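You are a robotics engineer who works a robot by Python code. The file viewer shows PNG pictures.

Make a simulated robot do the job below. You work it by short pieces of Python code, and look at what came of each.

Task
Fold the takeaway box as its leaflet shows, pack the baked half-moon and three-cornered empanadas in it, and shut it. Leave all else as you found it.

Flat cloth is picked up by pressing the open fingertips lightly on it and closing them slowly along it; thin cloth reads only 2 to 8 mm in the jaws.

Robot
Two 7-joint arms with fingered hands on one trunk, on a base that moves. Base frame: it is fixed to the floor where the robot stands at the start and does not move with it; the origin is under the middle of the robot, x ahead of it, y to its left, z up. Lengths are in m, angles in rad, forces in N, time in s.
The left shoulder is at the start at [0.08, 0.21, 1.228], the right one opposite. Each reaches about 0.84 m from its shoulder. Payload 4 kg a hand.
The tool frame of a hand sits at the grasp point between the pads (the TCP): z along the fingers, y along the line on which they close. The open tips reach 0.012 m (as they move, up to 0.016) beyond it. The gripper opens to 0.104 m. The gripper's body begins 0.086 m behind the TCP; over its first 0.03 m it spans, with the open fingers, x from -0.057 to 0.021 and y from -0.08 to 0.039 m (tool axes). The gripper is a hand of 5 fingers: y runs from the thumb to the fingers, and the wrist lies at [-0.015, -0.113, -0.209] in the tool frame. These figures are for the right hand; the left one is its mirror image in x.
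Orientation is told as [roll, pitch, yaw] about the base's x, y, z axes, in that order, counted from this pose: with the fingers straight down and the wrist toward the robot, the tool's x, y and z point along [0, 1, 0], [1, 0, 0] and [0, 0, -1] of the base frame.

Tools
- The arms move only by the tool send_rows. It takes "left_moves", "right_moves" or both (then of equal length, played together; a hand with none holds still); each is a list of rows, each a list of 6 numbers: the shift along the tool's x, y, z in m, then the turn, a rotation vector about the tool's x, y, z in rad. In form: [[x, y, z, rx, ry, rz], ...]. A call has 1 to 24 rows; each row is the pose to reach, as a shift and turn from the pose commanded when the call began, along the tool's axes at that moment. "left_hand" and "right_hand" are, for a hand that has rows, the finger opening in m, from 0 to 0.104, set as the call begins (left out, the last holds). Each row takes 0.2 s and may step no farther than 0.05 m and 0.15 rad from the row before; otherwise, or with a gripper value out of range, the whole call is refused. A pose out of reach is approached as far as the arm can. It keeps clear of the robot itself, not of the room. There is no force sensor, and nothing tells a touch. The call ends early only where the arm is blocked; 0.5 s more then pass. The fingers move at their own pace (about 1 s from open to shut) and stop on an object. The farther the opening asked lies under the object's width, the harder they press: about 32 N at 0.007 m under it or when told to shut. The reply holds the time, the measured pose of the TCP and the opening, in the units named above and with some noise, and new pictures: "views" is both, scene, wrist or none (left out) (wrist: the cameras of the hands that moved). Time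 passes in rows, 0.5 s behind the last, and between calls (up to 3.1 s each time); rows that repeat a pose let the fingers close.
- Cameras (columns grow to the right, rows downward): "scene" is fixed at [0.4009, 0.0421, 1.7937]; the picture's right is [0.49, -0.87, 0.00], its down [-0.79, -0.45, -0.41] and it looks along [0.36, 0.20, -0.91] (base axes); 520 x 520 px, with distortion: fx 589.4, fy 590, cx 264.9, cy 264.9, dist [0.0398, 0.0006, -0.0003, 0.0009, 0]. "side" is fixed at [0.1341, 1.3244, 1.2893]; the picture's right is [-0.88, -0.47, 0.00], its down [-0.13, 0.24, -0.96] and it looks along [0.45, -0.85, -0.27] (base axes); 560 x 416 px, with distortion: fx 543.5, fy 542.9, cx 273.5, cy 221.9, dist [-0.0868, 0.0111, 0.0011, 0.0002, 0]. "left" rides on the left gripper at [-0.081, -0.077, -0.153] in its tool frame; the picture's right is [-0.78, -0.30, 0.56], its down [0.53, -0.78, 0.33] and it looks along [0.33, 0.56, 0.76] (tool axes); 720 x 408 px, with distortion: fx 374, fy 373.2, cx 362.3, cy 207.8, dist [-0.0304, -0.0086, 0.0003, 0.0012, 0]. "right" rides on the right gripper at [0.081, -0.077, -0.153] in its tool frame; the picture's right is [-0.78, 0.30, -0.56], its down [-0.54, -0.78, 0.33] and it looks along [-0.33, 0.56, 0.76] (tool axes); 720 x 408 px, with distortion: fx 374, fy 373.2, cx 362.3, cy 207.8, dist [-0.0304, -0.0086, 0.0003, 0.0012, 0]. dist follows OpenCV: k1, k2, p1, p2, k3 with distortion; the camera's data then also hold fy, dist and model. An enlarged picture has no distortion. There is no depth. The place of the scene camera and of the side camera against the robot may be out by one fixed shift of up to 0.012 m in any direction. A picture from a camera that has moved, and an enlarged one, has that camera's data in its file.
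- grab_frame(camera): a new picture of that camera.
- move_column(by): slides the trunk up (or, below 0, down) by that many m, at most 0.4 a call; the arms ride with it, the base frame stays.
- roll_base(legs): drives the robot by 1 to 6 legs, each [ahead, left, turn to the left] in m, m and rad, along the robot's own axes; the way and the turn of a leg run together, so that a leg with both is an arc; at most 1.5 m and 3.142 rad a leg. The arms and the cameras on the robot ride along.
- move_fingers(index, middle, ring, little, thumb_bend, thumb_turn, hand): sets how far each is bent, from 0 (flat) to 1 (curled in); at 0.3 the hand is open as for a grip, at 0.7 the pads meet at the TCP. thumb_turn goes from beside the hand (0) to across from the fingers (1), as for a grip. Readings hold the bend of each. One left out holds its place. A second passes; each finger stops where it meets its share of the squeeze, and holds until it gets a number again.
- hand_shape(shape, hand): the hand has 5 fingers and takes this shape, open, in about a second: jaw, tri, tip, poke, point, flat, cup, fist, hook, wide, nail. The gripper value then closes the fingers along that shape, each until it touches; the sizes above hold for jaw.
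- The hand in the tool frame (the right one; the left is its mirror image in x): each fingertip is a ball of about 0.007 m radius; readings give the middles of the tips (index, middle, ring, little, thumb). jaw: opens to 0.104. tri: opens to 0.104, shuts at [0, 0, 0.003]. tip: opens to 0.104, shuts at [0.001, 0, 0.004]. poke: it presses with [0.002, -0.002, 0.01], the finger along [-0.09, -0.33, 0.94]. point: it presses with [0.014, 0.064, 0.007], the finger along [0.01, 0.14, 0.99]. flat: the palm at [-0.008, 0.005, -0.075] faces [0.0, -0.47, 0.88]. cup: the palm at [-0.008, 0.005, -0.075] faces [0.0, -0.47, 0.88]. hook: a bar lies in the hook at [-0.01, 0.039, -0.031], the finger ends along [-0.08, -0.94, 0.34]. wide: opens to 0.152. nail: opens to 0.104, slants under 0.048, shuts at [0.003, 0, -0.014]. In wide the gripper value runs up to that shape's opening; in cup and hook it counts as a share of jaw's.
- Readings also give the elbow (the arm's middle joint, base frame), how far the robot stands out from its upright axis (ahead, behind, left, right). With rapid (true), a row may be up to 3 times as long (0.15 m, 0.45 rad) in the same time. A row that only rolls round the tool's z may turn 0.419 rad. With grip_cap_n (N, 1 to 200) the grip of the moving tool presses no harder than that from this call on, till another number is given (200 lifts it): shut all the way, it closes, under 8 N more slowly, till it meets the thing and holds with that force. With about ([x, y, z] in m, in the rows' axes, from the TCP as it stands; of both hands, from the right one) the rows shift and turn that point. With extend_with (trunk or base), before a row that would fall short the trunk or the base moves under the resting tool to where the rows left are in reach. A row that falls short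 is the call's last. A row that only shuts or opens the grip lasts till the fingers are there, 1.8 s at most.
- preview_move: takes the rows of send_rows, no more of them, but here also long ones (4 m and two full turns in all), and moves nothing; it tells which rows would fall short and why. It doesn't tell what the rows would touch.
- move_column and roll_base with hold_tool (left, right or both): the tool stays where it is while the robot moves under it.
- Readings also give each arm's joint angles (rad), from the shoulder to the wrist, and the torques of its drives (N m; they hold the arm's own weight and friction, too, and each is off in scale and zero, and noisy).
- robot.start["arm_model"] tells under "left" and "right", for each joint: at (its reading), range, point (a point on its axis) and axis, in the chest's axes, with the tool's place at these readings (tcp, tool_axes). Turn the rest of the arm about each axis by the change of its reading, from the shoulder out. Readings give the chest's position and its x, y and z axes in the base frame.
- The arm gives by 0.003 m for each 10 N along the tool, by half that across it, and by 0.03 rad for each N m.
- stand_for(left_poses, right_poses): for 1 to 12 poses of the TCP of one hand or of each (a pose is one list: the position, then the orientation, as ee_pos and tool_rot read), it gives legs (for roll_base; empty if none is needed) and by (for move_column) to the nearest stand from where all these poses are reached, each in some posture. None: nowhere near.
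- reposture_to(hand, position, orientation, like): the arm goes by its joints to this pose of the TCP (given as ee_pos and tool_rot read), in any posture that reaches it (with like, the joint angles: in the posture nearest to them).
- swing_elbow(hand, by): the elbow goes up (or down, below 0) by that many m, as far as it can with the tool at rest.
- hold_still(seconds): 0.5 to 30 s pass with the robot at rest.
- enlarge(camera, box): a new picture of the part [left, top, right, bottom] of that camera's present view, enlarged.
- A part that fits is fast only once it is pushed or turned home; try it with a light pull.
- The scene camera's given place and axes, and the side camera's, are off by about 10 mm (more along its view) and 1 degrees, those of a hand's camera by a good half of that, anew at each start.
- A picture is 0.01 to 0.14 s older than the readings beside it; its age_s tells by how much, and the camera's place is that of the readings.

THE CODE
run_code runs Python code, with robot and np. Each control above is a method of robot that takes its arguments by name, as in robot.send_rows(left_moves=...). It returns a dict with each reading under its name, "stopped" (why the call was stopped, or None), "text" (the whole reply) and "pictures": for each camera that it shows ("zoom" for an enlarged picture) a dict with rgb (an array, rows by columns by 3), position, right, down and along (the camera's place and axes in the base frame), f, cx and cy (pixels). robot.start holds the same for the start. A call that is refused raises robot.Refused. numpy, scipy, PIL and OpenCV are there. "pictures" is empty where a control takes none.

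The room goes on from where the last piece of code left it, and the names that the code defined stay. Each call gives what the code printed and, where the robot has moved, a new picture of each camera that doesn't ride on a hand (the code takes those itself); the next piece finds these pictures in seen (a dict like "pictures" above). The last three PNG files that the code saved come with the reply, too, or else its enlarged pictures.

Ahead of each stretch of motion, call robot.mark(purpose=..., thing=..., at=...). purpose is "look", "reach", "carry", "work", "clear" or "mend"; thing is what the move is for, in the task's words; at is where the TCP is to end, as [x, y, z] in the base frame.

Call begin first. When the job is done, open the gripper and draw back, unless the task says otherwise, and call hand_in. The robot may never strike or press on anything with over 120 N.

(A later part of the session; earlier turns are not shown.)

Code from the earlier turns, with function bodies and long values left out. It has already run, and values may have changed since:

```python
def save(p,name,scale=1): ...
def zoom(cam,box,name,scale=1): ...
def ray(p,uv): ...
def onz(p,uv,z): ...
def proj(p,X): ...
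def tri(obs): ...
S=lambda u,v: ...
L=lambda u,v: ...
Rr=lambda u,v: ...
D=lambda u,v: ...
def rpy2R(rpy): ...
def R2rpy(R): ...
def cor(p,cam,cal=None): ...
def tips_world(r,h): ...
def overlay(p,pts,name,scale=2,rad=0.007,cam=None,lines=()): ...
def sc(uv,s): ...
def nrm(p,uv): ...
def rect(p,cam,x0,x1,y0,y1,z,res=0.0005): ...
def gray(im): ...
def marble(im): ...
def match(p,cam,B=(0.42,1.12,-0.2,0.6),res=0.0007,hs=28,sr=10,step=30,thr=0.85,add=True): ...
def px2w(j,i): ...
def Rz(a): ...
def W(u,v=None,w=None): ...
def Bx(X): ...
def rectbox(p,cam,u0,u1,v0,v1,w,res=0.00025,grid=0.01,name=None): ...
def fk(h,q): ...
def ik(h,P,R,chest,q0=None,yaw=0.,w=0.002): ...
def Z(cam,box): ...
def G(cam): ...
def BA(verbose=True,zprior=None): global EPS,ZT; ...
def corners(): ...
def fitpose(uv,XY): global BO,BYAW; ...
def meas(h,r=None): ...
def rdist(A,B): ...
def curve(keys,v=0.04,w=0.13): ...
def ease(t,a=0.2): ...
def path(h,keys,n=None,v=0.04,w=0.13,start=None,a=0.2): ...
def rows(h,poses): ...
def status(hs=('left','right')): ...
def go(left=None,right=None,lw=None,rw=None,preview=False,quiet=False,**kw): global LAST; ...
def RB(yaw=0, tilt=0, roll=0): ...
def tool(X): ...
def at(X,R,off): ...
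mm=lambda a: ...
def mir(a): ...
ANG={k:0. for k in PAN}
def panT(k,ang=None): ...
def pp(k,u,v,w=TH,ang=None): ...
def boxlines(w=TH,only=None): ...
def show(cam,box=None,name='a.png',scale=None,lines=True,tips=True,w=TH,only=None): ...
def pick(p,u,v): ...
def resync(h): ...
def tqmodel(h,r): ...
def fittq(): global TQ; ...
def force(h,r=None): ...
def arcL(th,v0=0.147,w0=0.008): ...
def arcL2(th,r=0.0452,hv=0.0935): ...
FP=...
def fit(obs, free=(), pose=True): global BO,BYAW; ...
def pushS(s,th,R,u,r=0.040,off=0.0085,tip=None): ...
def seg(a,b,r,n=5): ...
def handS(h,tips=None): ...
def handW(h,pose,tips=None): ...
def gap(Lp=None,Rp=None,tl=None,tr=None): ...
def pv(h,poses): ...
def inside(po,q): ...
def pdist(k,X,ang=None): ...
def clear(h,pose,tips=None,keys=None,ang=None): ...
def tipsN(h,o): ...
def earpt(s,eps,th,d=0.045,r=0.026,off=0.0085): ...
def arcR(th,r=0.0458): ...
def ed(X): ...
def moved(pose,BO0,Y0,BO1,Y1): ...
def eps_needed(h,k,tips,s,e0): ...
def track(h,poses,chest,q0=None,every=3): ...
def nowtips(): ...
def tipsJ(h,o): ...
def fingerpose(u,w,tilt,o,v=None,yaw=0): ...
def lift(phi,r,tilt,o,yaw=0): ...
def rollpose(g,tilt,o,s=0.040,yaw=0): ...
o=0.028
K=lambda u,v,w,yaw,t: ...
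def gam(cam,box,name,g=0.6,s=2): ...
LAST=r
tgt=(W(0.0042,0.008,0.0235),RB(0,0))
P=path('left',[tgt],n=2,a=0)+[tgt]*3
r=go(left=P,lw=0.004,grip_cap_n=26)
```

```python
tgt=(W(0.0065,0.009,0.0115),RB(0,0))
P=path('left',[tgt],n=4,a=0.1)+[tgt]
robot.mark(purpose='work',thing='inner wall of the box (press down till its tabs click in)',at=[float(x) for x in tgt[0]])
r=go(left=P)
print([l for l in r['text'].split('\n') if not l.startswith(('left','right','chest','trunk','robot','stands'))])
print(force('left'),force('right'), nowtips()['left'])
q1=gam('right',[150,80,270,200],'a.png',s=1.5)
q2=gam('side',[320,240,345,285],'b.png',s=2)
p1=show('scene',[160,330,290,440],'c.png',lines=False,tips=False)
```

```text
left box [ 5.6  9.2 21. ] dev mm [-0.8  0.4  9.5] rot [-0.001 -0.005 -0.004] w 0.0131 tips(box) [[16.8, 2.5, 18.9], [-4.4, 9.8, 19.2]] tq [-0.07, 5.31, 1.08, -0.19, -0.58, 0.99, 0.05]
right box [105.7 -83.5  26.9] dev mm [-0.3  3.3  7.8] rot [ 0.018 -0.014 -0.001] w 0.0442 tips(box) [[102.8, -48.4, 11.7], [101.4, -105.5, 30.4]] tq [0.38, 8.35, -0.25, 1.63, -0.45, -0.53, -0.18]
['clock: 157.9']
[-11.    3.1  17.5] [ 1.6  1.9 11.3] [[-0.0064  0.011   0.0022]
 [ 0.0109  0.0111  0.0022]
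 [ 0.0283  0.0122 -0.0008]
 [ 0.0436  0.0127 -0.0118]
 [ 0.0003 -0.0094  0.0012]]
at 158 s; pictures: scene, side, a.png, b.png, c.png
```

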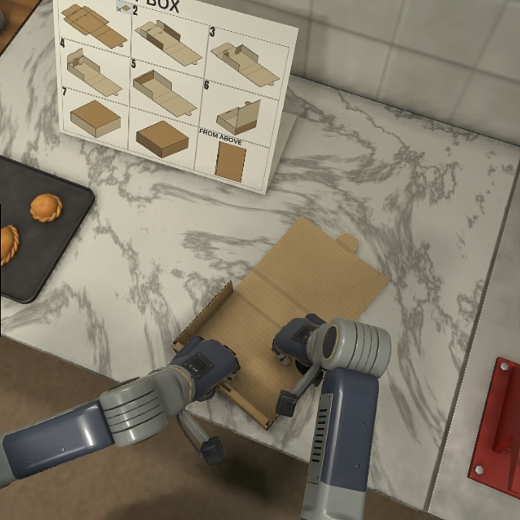

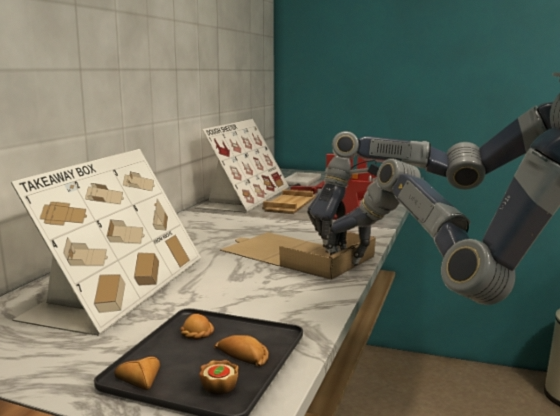

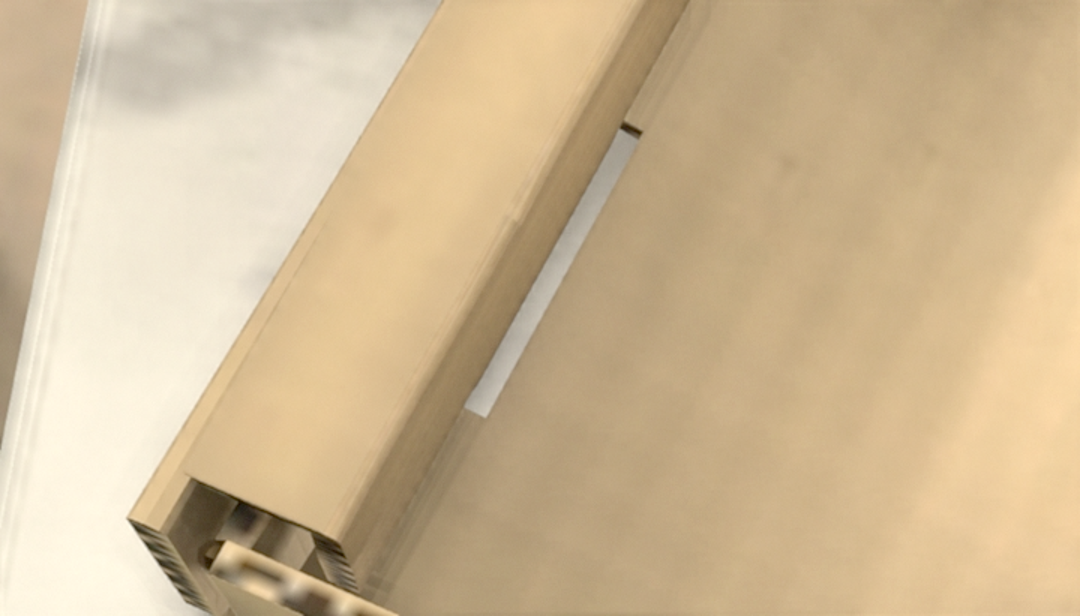

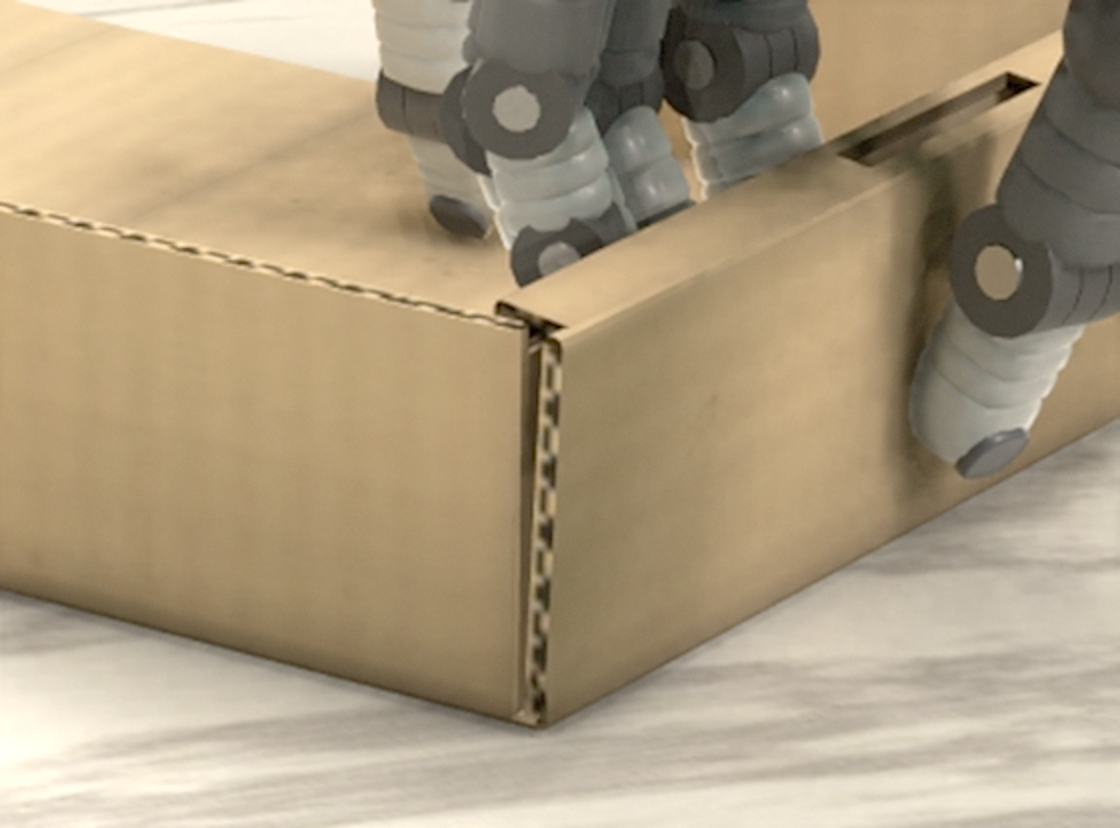

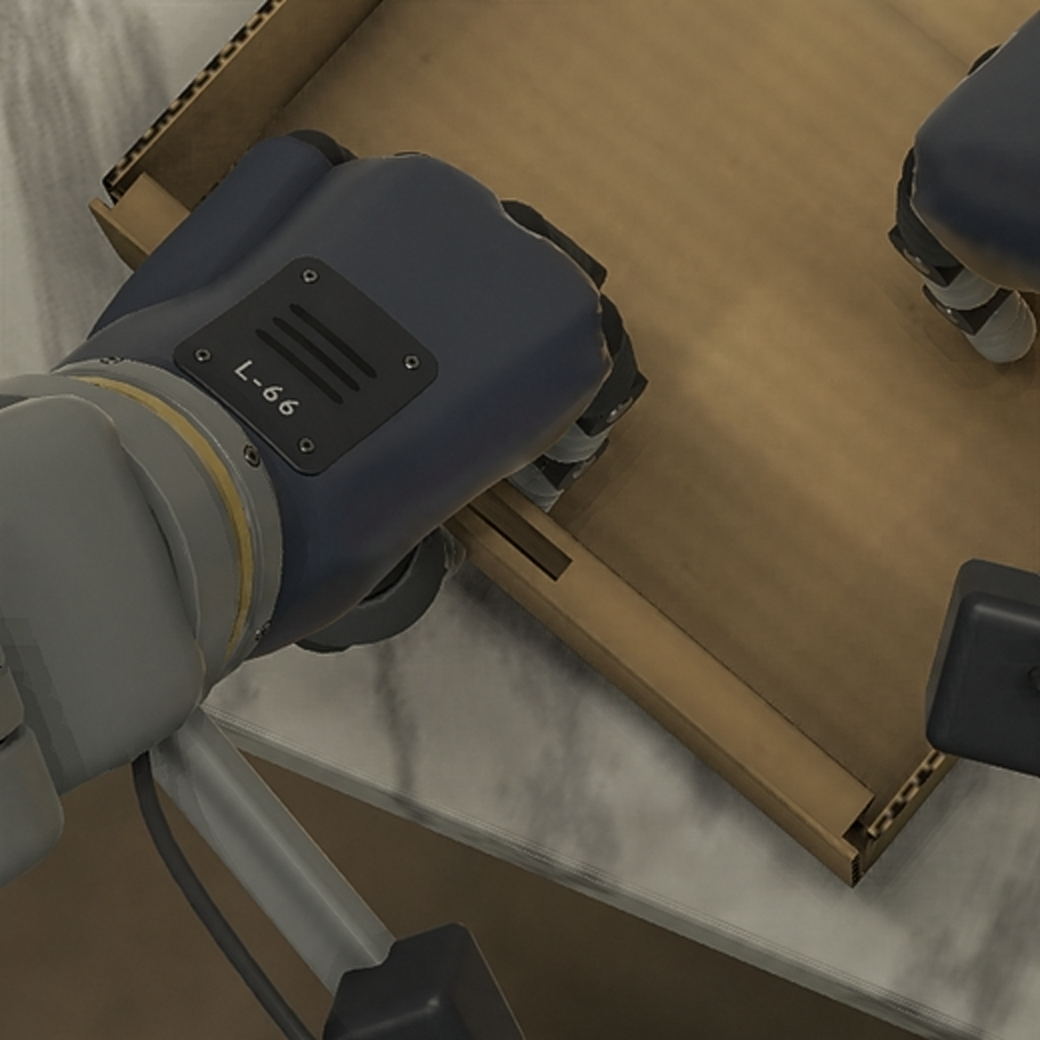

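```python
p4=show('scene',[160,200,410,450],'a.png',lines=False,tips=False)
tr=np.array(LAST['right_fingertips']); print(tr)
```

```text
[[ 0.0067  0.0374  0.0052]
 [-0.0087 -0.0037 -0.0556]
 [-0.0241 -0.0052 -0.0639]
 [-0.0372 -0.0055 -0.0689]
 [ 0.0019 -0.0224  0.0027]]
at 158 s; pictures: a.png
```

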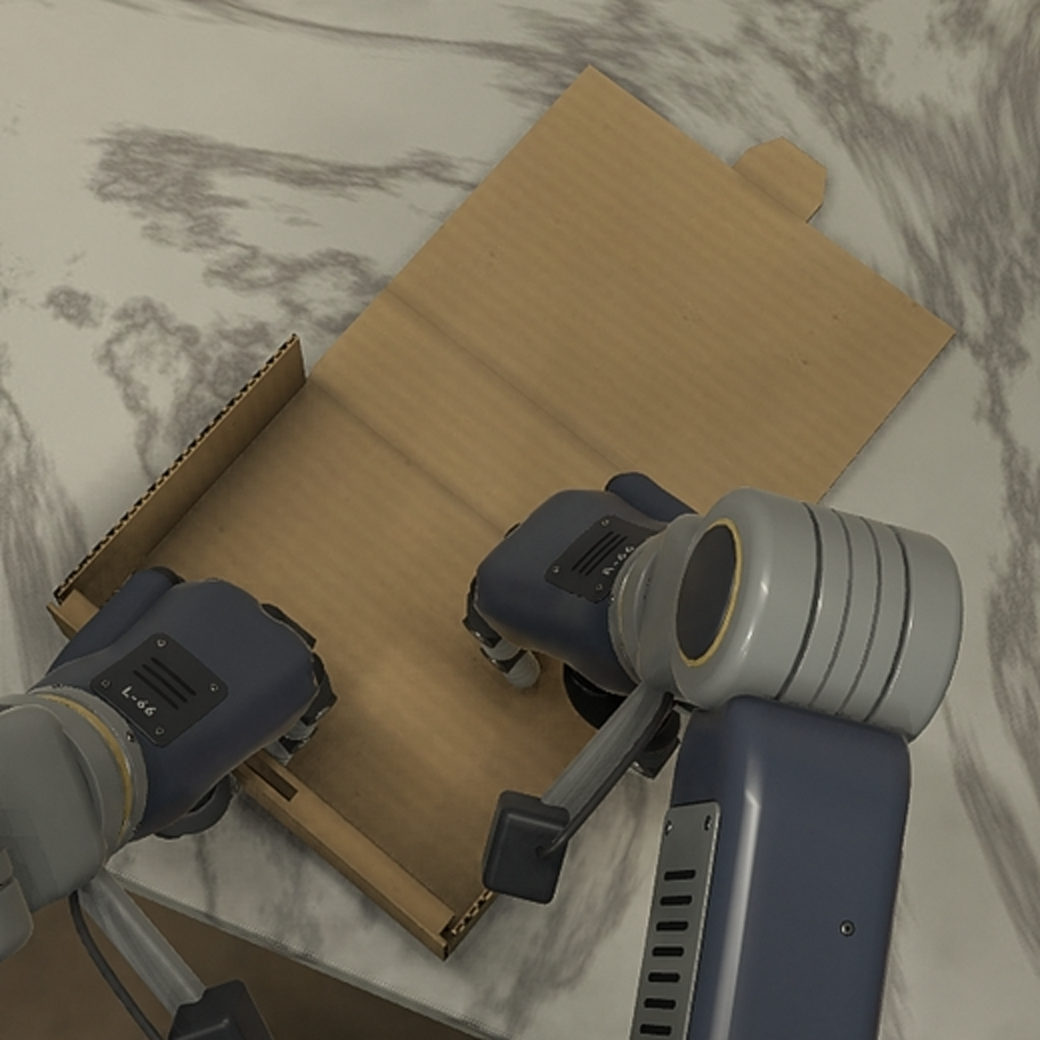

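```python
FP['stripR']=('strip',-0.058,-0.0935); FP['stripL']=('strip',-0.058,0.0935)
fit([(p4,{'lidL':(590,65),'lidR':(955,331),'sLb':(299,335),'bL':(308,384),'sLf':(61,602),'sRf':(450,931),'frontR':(442,946,0),'frontL':(47,606,0)}),(q2,{'sLf':(527,328,0),'frontL':(563,343,0)})],free=('sL','sR','front'))
TI=np.array([0.0062,0.0385,0.0048]); trr=tr.copy(); trr[0]=TI
keys=[K(102,-46,42,84,-15),K(80,-52,72,82,-9),K(30,-58,78,78,-3),K(8,-58,68,76,0)]
PR=path('right',keys,v=0.028,w=0.11,a=0.2); PR+=path('right',[K(7.5,-58,50.5,76,0)],n=4,start=PR[-1],a=0.1)
for p in PR: print(np.round(Bx(trr[[0,4]]@p[1].T+p[0])*1e3).tolist(),clear('right',p,trr,['sR','strip','base']))
print(gap([meas('left')],PR,None,trr))
r=go(right=PR,preview=True)
p2=show('side',[320,240,345,285],'b.png',tips=False,w=0,only=['sL','front','strip'])
```

```text
box [0.5336 0.1796 0.8497] -9.54 {'sL': np.float64(88.4), 'sR': np.float64(88.3), 'eL': 98, 'eR': 99, 'front': np.float64(88.3), 'strip': 90, 'inner': 90} res {'lidL': 1.6, 'lidR': 0.8, 'sLb': 1.7, 'bL': 2.0, 'sLf': 0.8, 'sRf': 0.2, 'frontR': 0.7, 'frontL': 0.4}
[[102.0, -49.0, 14.0], [100.0, -107.0, 34.0]] {'sR': -6.4, 'strip': 83.6, 'base': 4.1}
[[102.0, -46.0, 40.0], [100.0, -104.0, 58.0]] {'sR': 1.9, 'strip': 85.6, 'base': 30.1}
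[[89.0, -50.0, 67.0], [85.0, -110.0, 80.0]] {'sR': 24.1, 'strip': 75.0, 'base': 56.7}
[[66.0, -54.0, 74.0], [60.0, -114.0, 84.0]] {'sR': 29.2, 'strip': 55.0, 'base': 64.4}
[[39.0, -57.0, 77.0], [31.0, -117.0, 84.0]] {'sR': 30.5, 'strip': 32.8, 'base': 67.3}
[[16.0, -58.0, 73.0], [6.0, -119.0, 77.0]] {'sR': 25.3, 'strip': 16.0, 'base': 63.4}
[[8.0, -58.0, 68.0], [-3.0, -118.0, 70.0]] {'sR': 20.4, 'strip': 9.2, 'base': 58.0}
[[8.0, -58.0, 64.0], [-3.0, -118.0, 66.0]] {'sR': 17.9, 'strip': 5.3, 'base': 54.1}
[[8.0, -58.0, 59.0], [-3.0, -118.0, 61.0]] {'sR': 15.2, 'strip': 0.5, 'base': 49.3}
[[8.0, -58.0, 54.0], [-3.0, -118.0, 56.0]] {'sR': 13.4, 'strip': -4.4, 'base': 44.4}
[[7.0, -58.0, 50.0], [-3.0, -118.0, 53.0]] {'sR': 12.6, 'strip': -8.2, 'base': 40.5}
[57. 59. 53. 42. 34. 34. 34. 34. 34. 34. 34.]
11 rows: every row is in reach
right fingertips at the last pose, as now bent (base frame): [[0.53, 0.12, 0.899], [0.528, 0.078, 0.96], [0.542, 0.069, 0.968], [0.553, 0.063, 0.973], [0.511, 0.064, 0.901]]
at 158 s; pictures: scene, side, b.png
```

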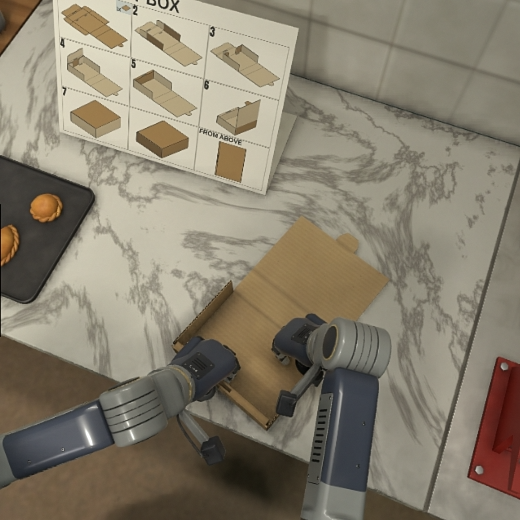

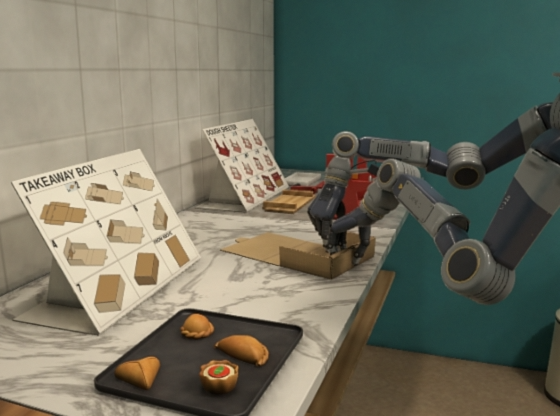

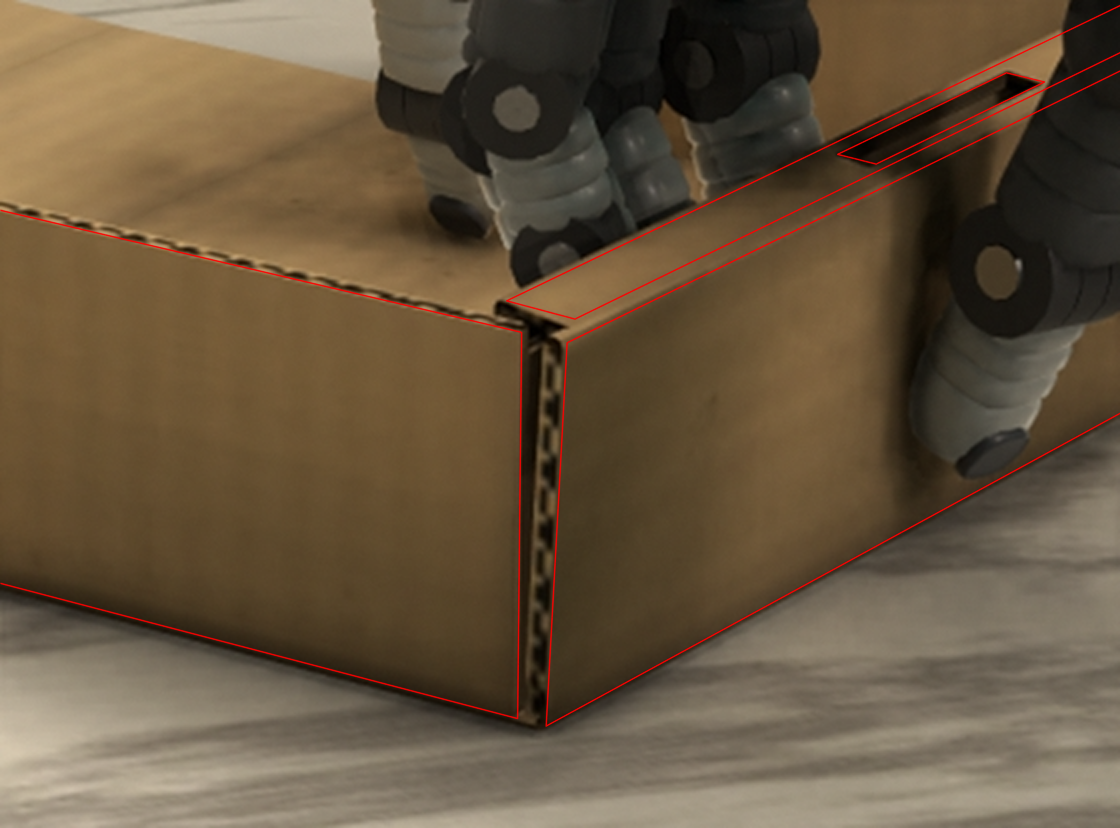

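```python
print(Bx(meas('left')[0]))
PL=path('left',[(W(0.0038,0.0085,0.017),RB(0,0))],n=3,a=0.1)
robot.mark(purpose='work',thing='top strip of the front wall (press down till the tabs click in)',at=[float(x) for x in PR[-1][0]])
r=go(left=PL,right=PR)
print(force('left'),force('right'))
q2=gam('side',[320,240,345,285],'a.png',s=2)
if not r['stopped']:
    r=go(left=[(W(0.0045,0.0085,0.021),RB(0,0))]*2,lw=0.016)
    print(force('left'),force('right'),nowtips()['left'])
    q3=gam('side',[320,240,345,285],'b.png',s=2)
    q1=show('right',None,'c.png',lines=False)
```

```text
[0.0034 0.0086 0.021 ]
left box [ 4.8  7.9 19.6] dev mm [ 0.9 -0.8  2.6] rot [-0.001 -0.005 -0.005] w 0.0122 tips(box) [[16.9, 2.7, 17.0], [-4.3, 7.9, 18.7]] tq [-0.42, 6.95, 1.73, 3.26, 0.08, 0.1, -0.01]
right box [  5.  -97.4  63. ] dev mm [ 0.7 -0.7  7.7] rot [ 0.022 -0.014 -0.001] w 0.0456 tips(box) [[9.1, -56.5, 58.6], [-1.3, -117.6, 59.3]] tq [0.07, 4.26, -0.53, -0.06, -1.11, -0.57, -0.24]
[-0.4 -0.1  6. ] [-1.2  0.3 17.4]
left box [ 5.   8.8 20.9] dev mm [ 0.5  0.2 -0.1] rot [ 0.002  0.004 -0.003] w 0.0185 tips(box) [[20.2, 3.6, 17.3], [-6.9, 8.9, 18.7]] tq [0.02, 8.03, 2.66, 5.23, -0.66, 0.52, -0.03]
right box [  5.8 -96.8  61.7] dev mm [ 1.6 -0.2  6.4] rot [ 0.022 -0.012  0.001] w 0.0468 tips(box) [[10.9, -55.4, 59.8], [-0.4, -117.0, 58.0]] tq [-0.43, 6.14, -0.3, 0.71, -1.07, -0.44, -0.14]
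[-0.3 -1.2  0.5] [-1.3  0.1 14.7] [[-0.0047  0.0155  0.0037]
 [ 0.0116  0.0159  0.0027]
 [ 0.0275  0.0142 -0.0003]
 [ 0.0438  0.0145 -0.0123]
 [ 0.0008 -0.0118  0.0017]]
at 162 s; pictures: scene, side, a.png, b.png, c.png
```

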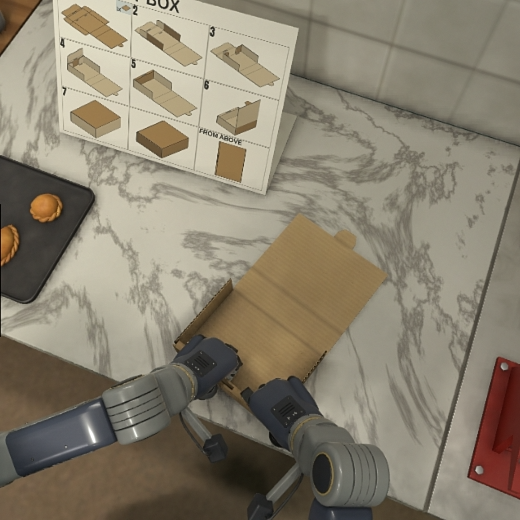

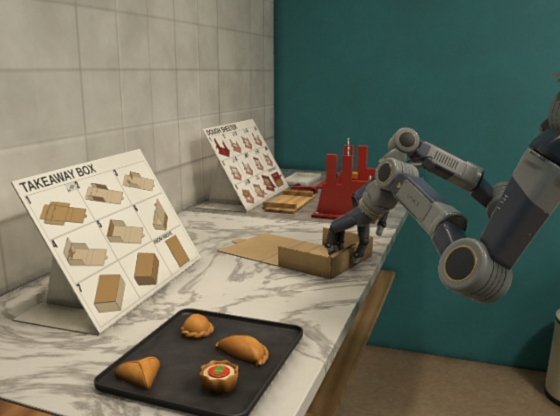

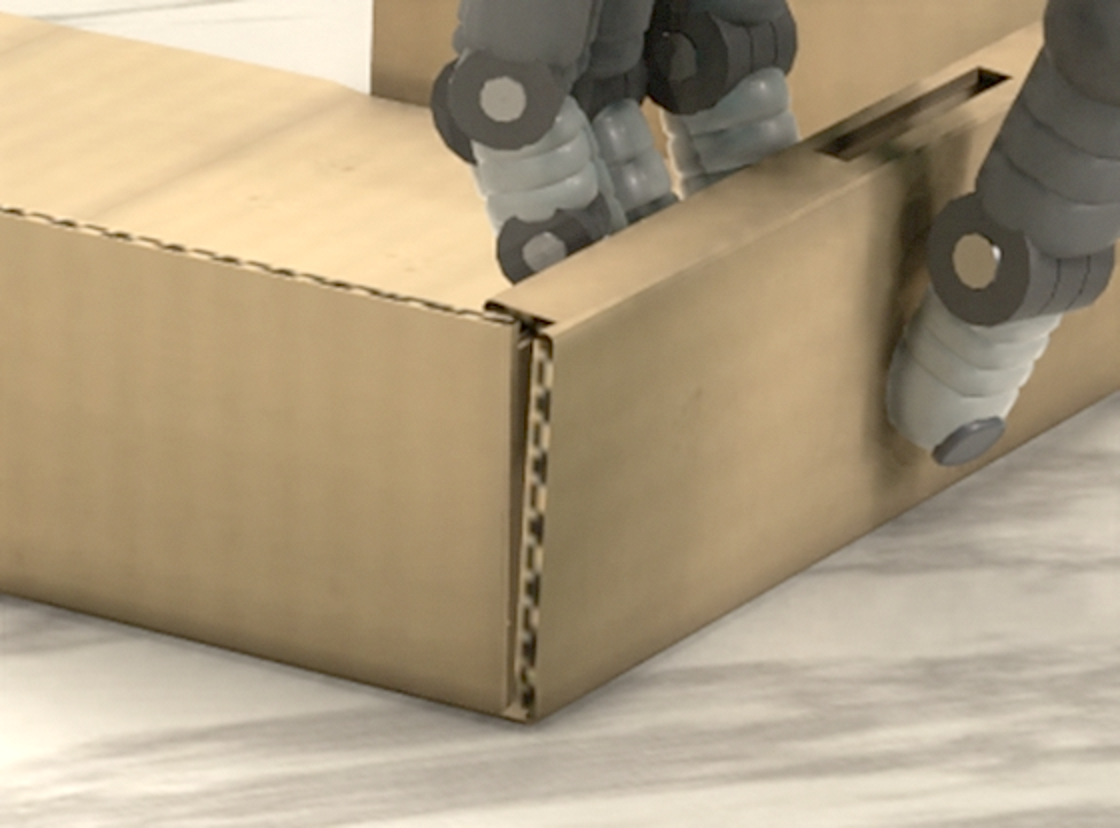

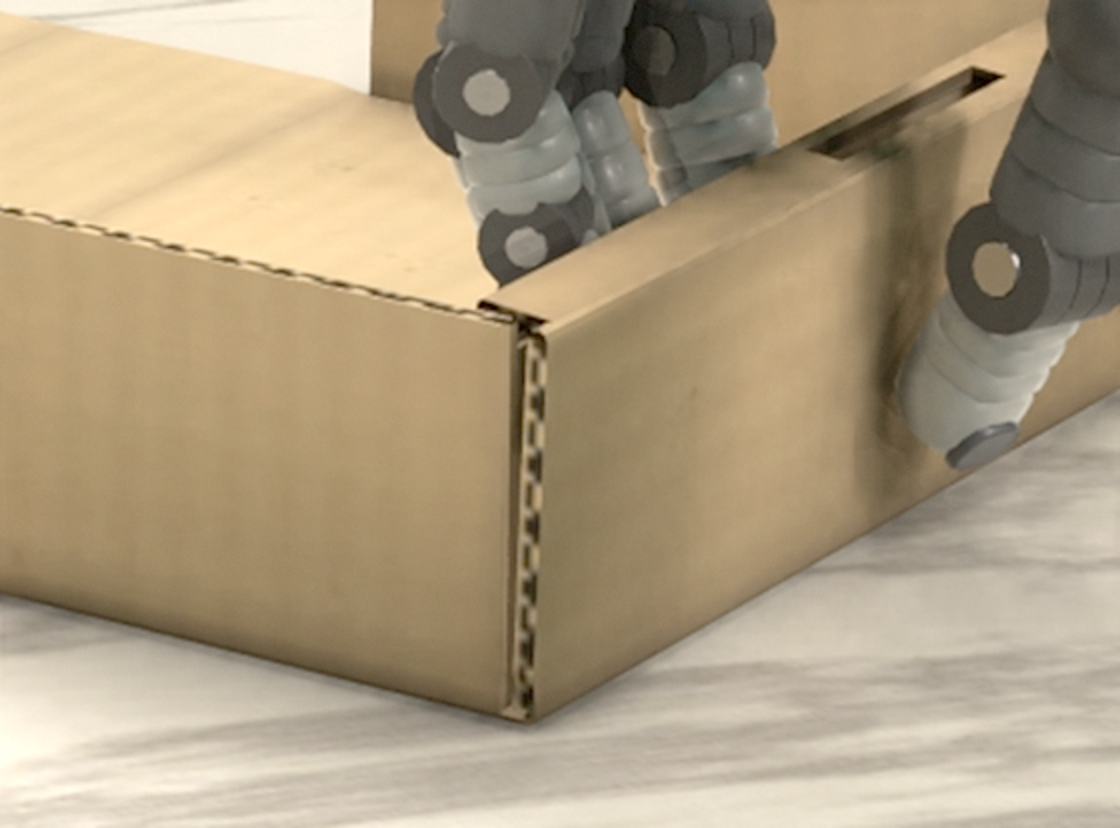

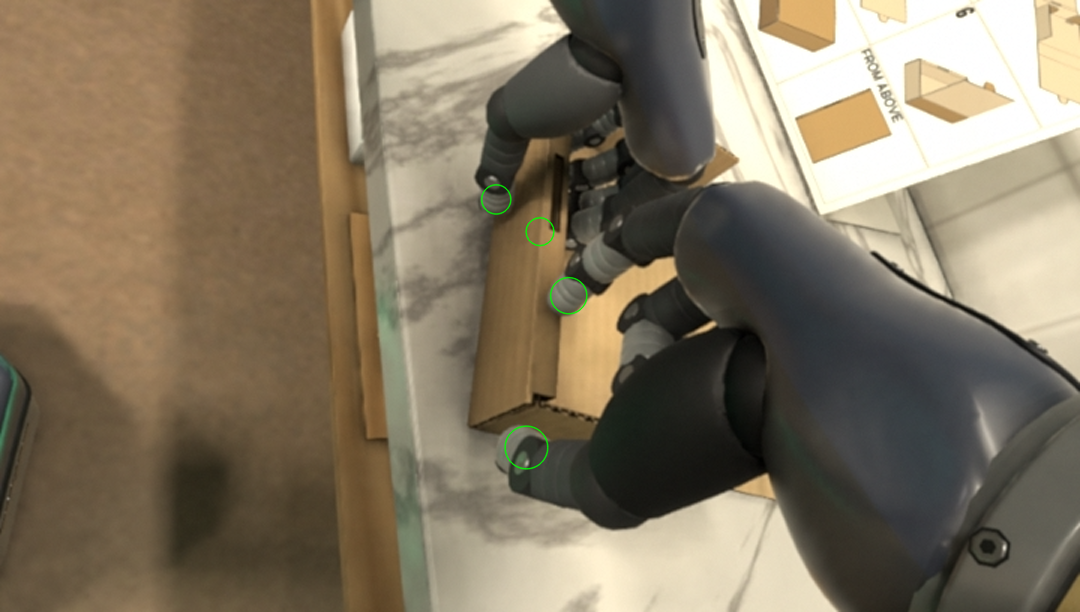

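```python
PR=path('right',[K(10,-58,78,74,0),K(60,-58,118,40,-3)],v=0.03,w=0.12,a=0.2)
PL=path('left',[(W(0.0065,0.0085,0.030),RB(0,0))],n=3,a=0.2)
print(gap(PL,PR,tipsJ('left',0.036),trr))
r=go(left=PL,right=PR,preview=True)
if 'fall short' not in r['text'] and gap(PL,PR,tipsJ('left',0.036),trr).min()>12:
    robot.mark(purpose='clear',thing='front wall of the box',at=[float(x) for x in PR[-1][0]])
    r=go(left=PL,right=PR,lw=0.036)
    q2=gam('side',[315,238,345,285],'a.png',s=2)
    q1=show('right',None,'b.png',lines=False)
    p4=show('scene',[160,200,410,450],'c.png',lines=False,tips=False)
```

```text
[34. 34. 35. 35. 35. 39. 29. 24.]
8 rows: every row is in reach
left fingertips at the last pose, as now bent (base frame): [[0.556, 0.18, 0.876], [0.559, 0.196, 0.877], [0.56, 0.212, 0.88], [0.563, 0.227, 0.892], [0.53, 0.189, 0.878]]
right fingertips at the last pose, as now bent (base frame): [[0.586, 0.113, 0.968], [0.557, 0.081, 1.03], [0.564, 0.066, 1.038], [0.57, 0.055, 1.043], [0.534, 0.079, 0.972]]
left box [ 7.2  9.2 29.5] dev mm [ 0.8  0.6 -0.5] rot [ 0.002  0.006 -0.003] w 0.0353 tips(box) [[31.3, 3.6, 25.5], [-18.9, 9.8, 26.8]] tq [-0.35, 8.72, 2.85, 5.66, -0.72, 0.7, 0.02]
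right box [ 34.6 -86.2 124.5] dev mm [ 0.   1.2 -0.3] rot [-0.    -0.002  0.002] w 0.0471 tips(box) [[61.8, -55.0, 117.9], [17.5, -99.0, 122.4]] tq [0.1, 11.53, 1.81, 4.4, 0.03, 0.75, -0.04]
at 164 s; pictures: scene, side, a.png, b.png, c.png
```

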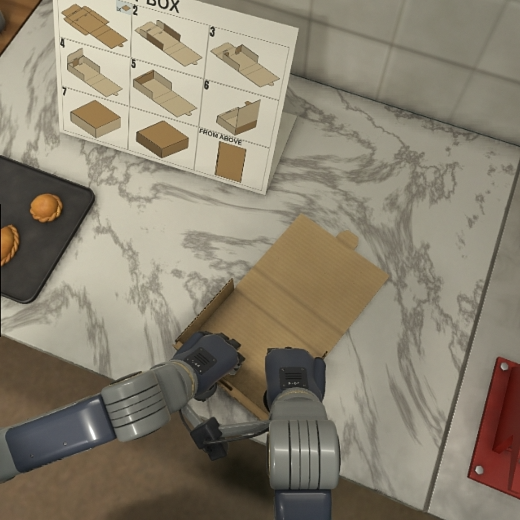

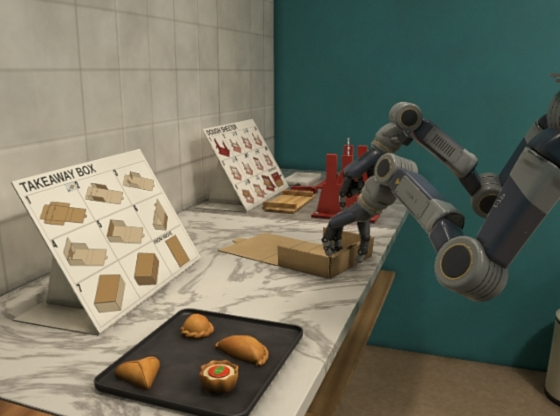

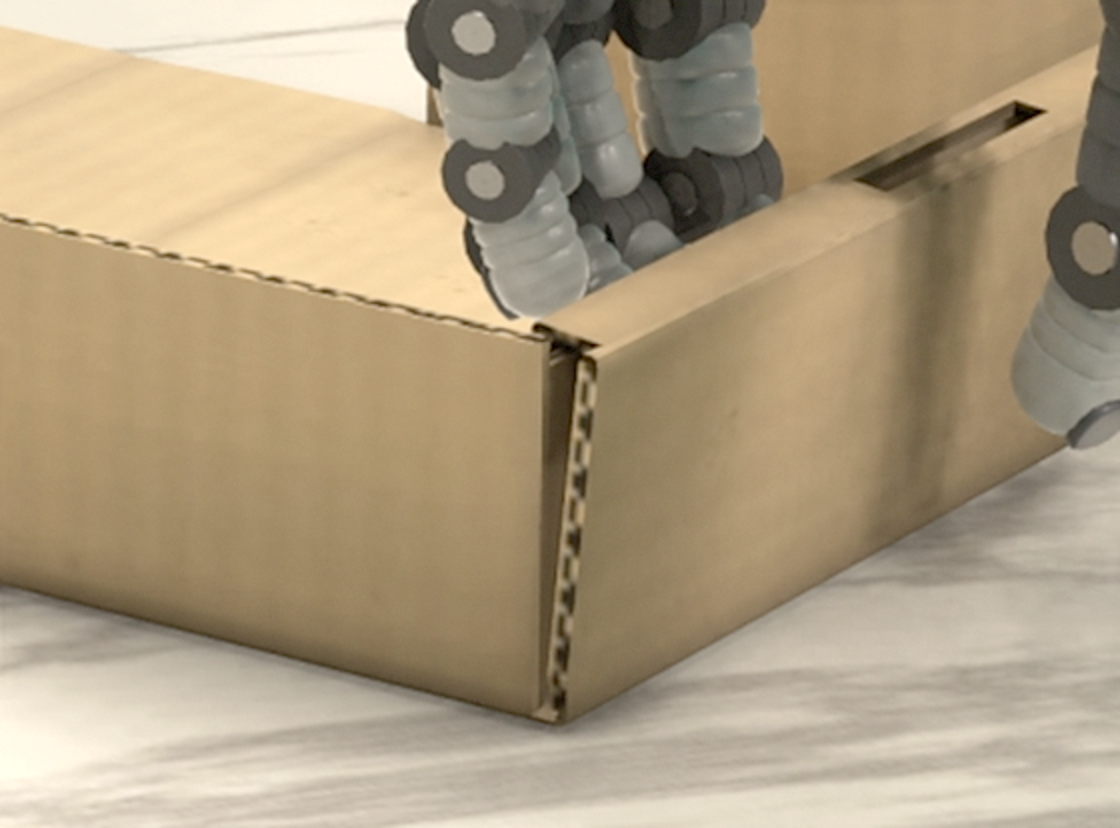

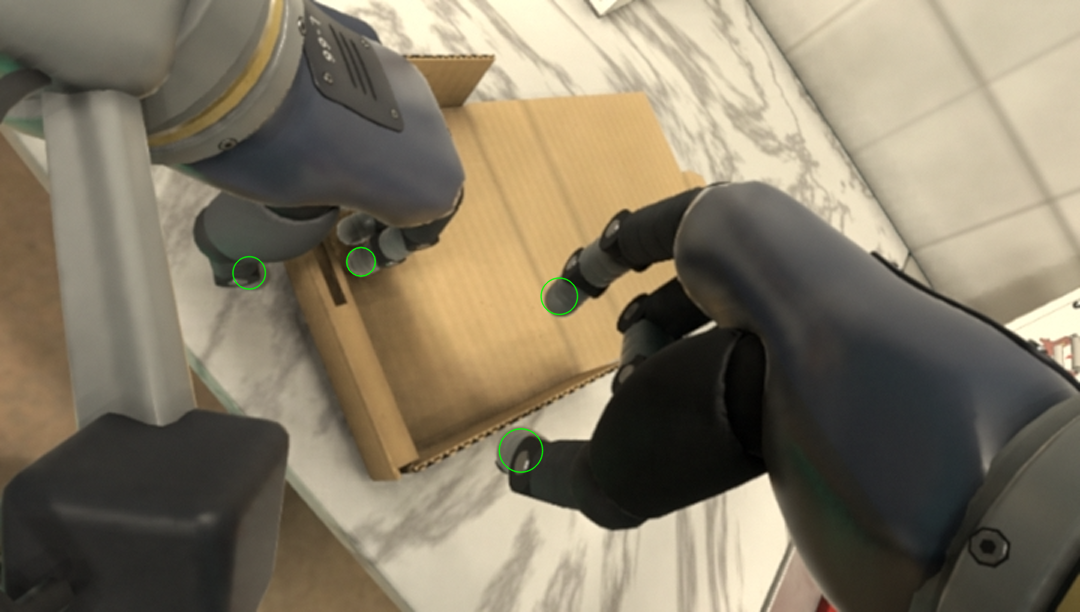

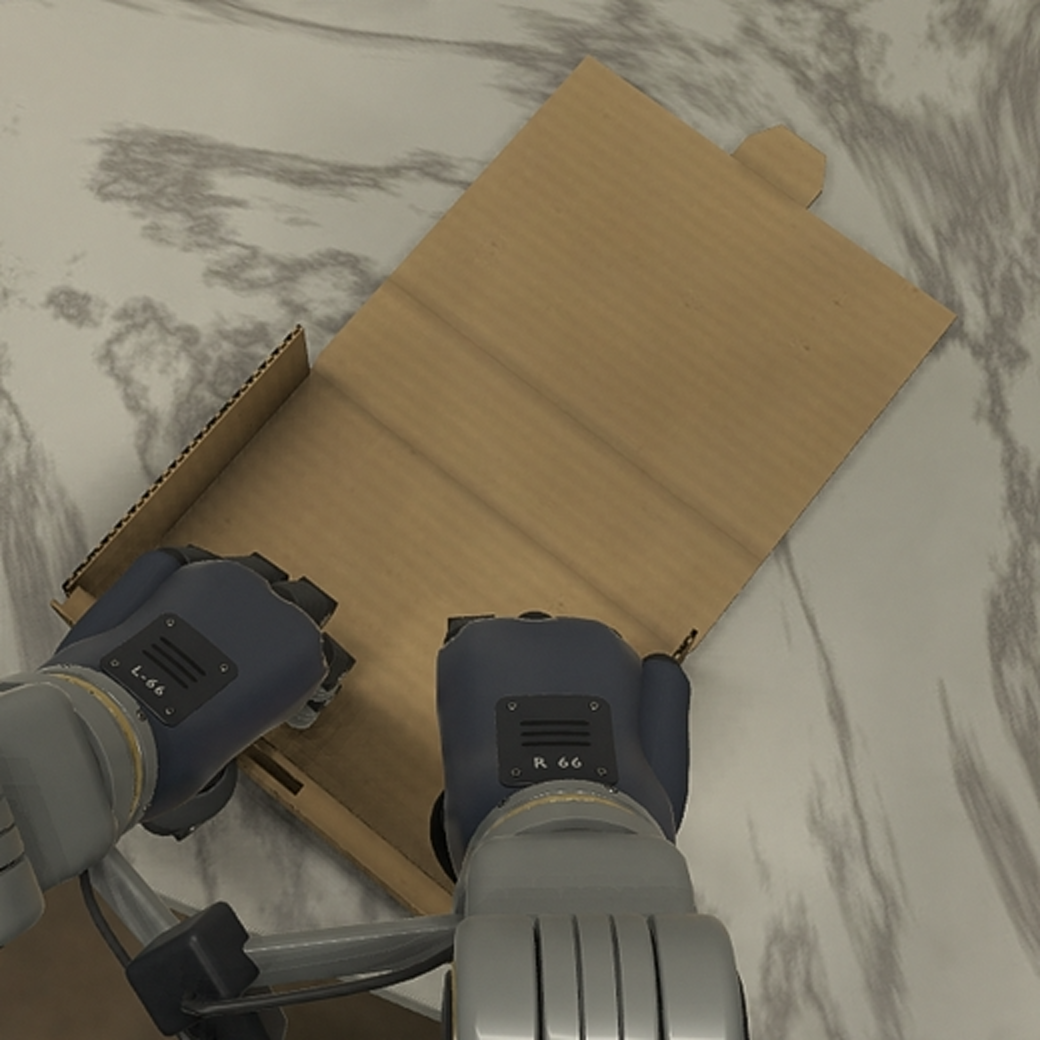

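```python
fit([(p4,{'lidL':(589,55),'lidR':(957,316),'sLb':(302,326),'bL':(311,374),'sLf':(68,593),'sRb':(691,630),'frontL':(51,604,0)}),(q2,{'sLf':(548,342,0),'frontL':(596,360,0)})],free=('sL','sR','front'))
e1=show('scene',[0,150,130,310],'a.png',lines=False,tips=False)
e2=show('side',[90,295,310,416],'b.png',lines=False,tips=False)
```

```text
box [0.5383 0.1783 0.8497] -8.86 {'sL': np.float64(87.8), 'sR': np.float64(88.0), 'eL': 98, 'eR': 99, 'front': np.float64(86.3), 'strip': 90, 'inner': 90} res {'lidL': 1.6, 'lidR': 0.9, 'sLb': 1.6, 'bL': 1.2, 'sLf': 1.1, 'sRb': 1.0, 'frontL': 0.4}
at 164 s; pictures: a.png, b.png
```

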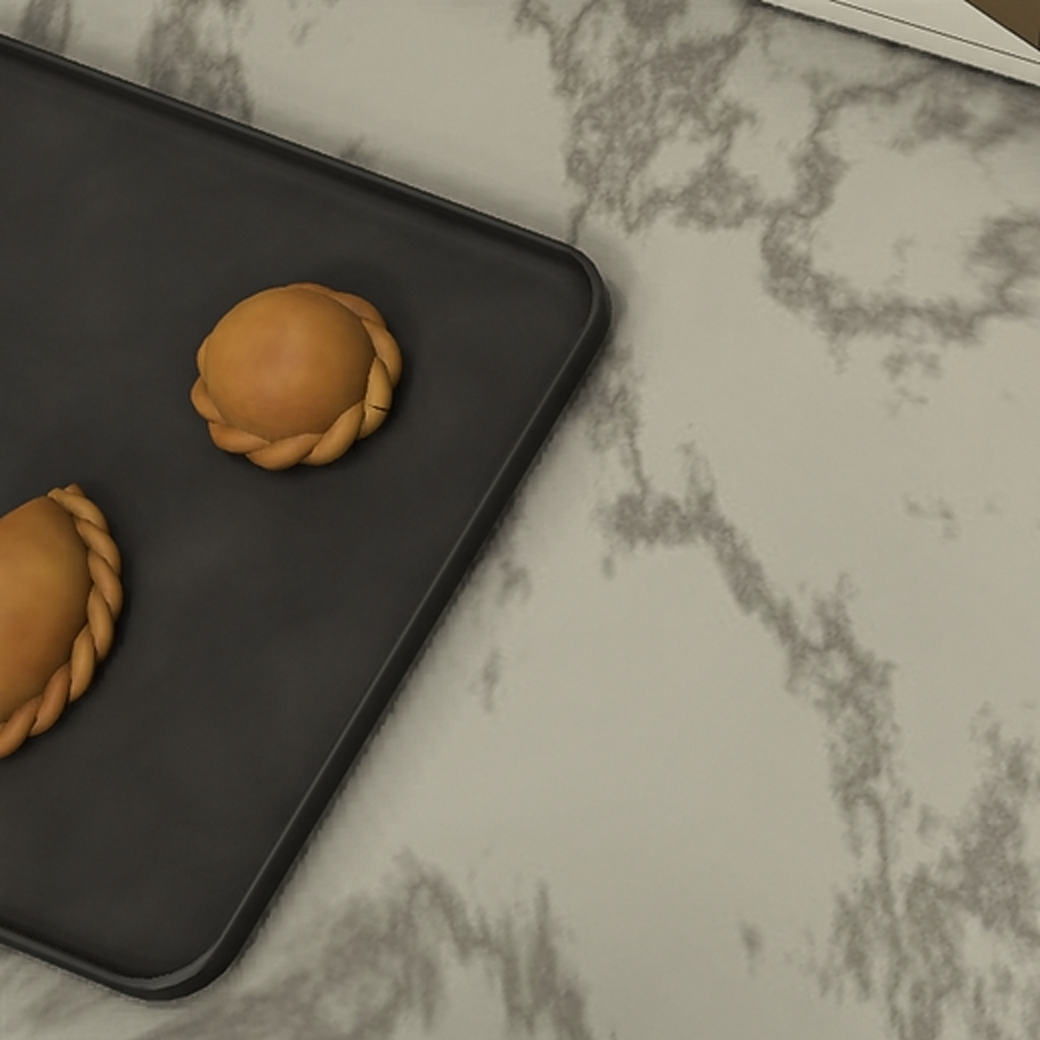

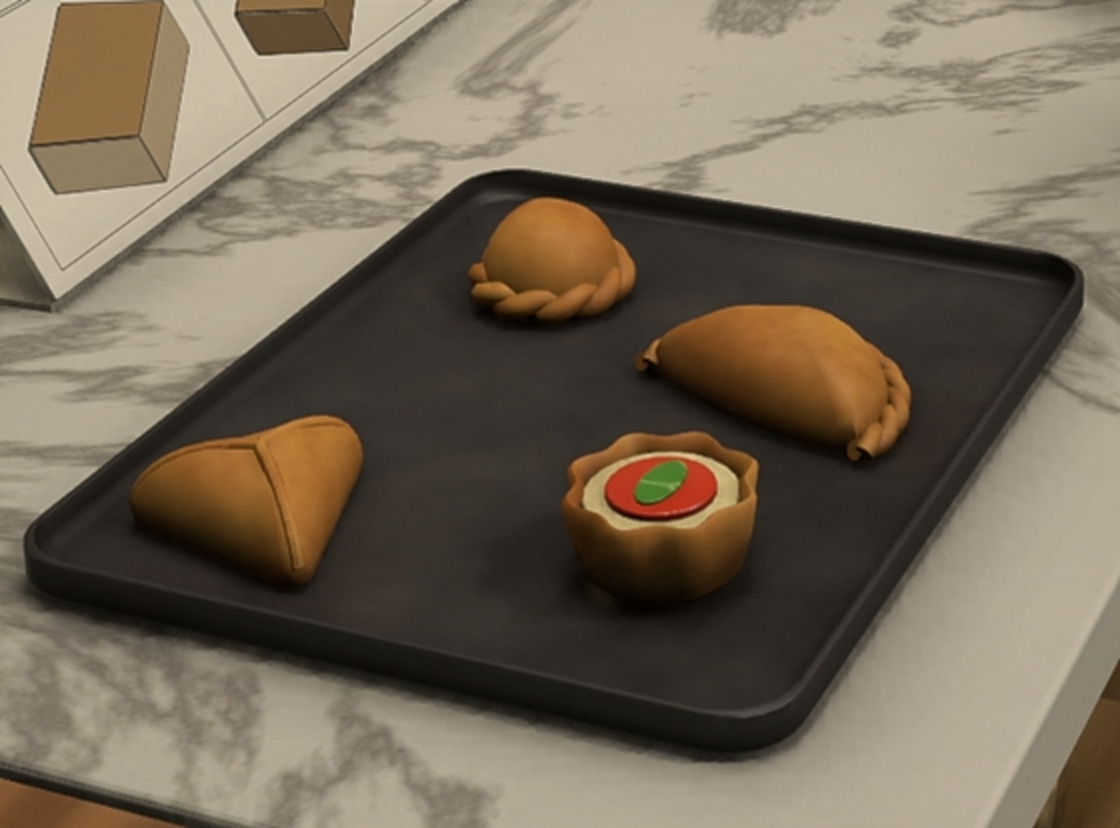

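```python
def PZ(p,u,v,z):
    o_,v_=ray(*pick(p,u,v)); return np.round(o_+v_*((z-o_[2])/v_[2]),4)
for n,a,b in [('hm tip',(72,492),(645,358)),('round',(292,365),(551,250)),('tray c1',(590,265),(495,176)),('tray c2',(170,990),(1068,262))]:
    print(n,tri([pick(e1,*a),pick(e2,*b)]))
for n,uv,z in [('hmA',(645,360),.858),('hmB',(860,452),.858),('hmTop',(790,320),.882),('triA',(135,505),.863),('triB',(298,575),.861),('triC',(350,440),.866),('triTop',(258,440),.882),('basket',(660,490),.882),('round',(551,285),.858),('tray',(35,545),.861),('tray',(760,712),.861)]:
    print(n,PZ(e2,*uv,z))
print([PZ(e1,*uv,.858) for uv in [(118,590),(85,690),(20,745)]])
```

```text
hm tip (array([0.5942, 0.657 , 0.8588]), [0.0001604218411491662, 0.0001604218411492138])
round (array([0.6543, 0.6242, 0.8688]), [0.0006353334324610563, 0.0006353334324609102])
tray c1 (array([0.7205, 0.5736, 0.8635]), [0.002511337319016058, 0.002511337319016209])
tray c2 (array([0.4959, 0.539 , 0.8633]), [0.002684787329462634, 0.002684787329462459])
hmA [0.5941 0.6569 0.858 ]
hmB [0.5037 0.674  0.858 ]
hmTop [0.5424 0.6506 0.882 ]
triA [0.6703 0.8063 0.863 ]
triB [0.6063 0.8096 0.861 ]
triC [0.6357 0.7522 0.866 ]
triTop [0.64   0.7861 0.882 ]
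basket [0.5219 0.754  0.882 ]
round [0.6527 0.628  0.858 ]
tray [0.6825 0.8331 0.861 ]
tray [0.4595 0.802  0.861 ]
[array([0.5775, 0.6273, 0.858 ]), array([0.5496, 0.6156, 0.858 ]), array([0.5283, 0.62  , 0.858 ])]
at 164 s; pictures: none, as the robot has not moved
```

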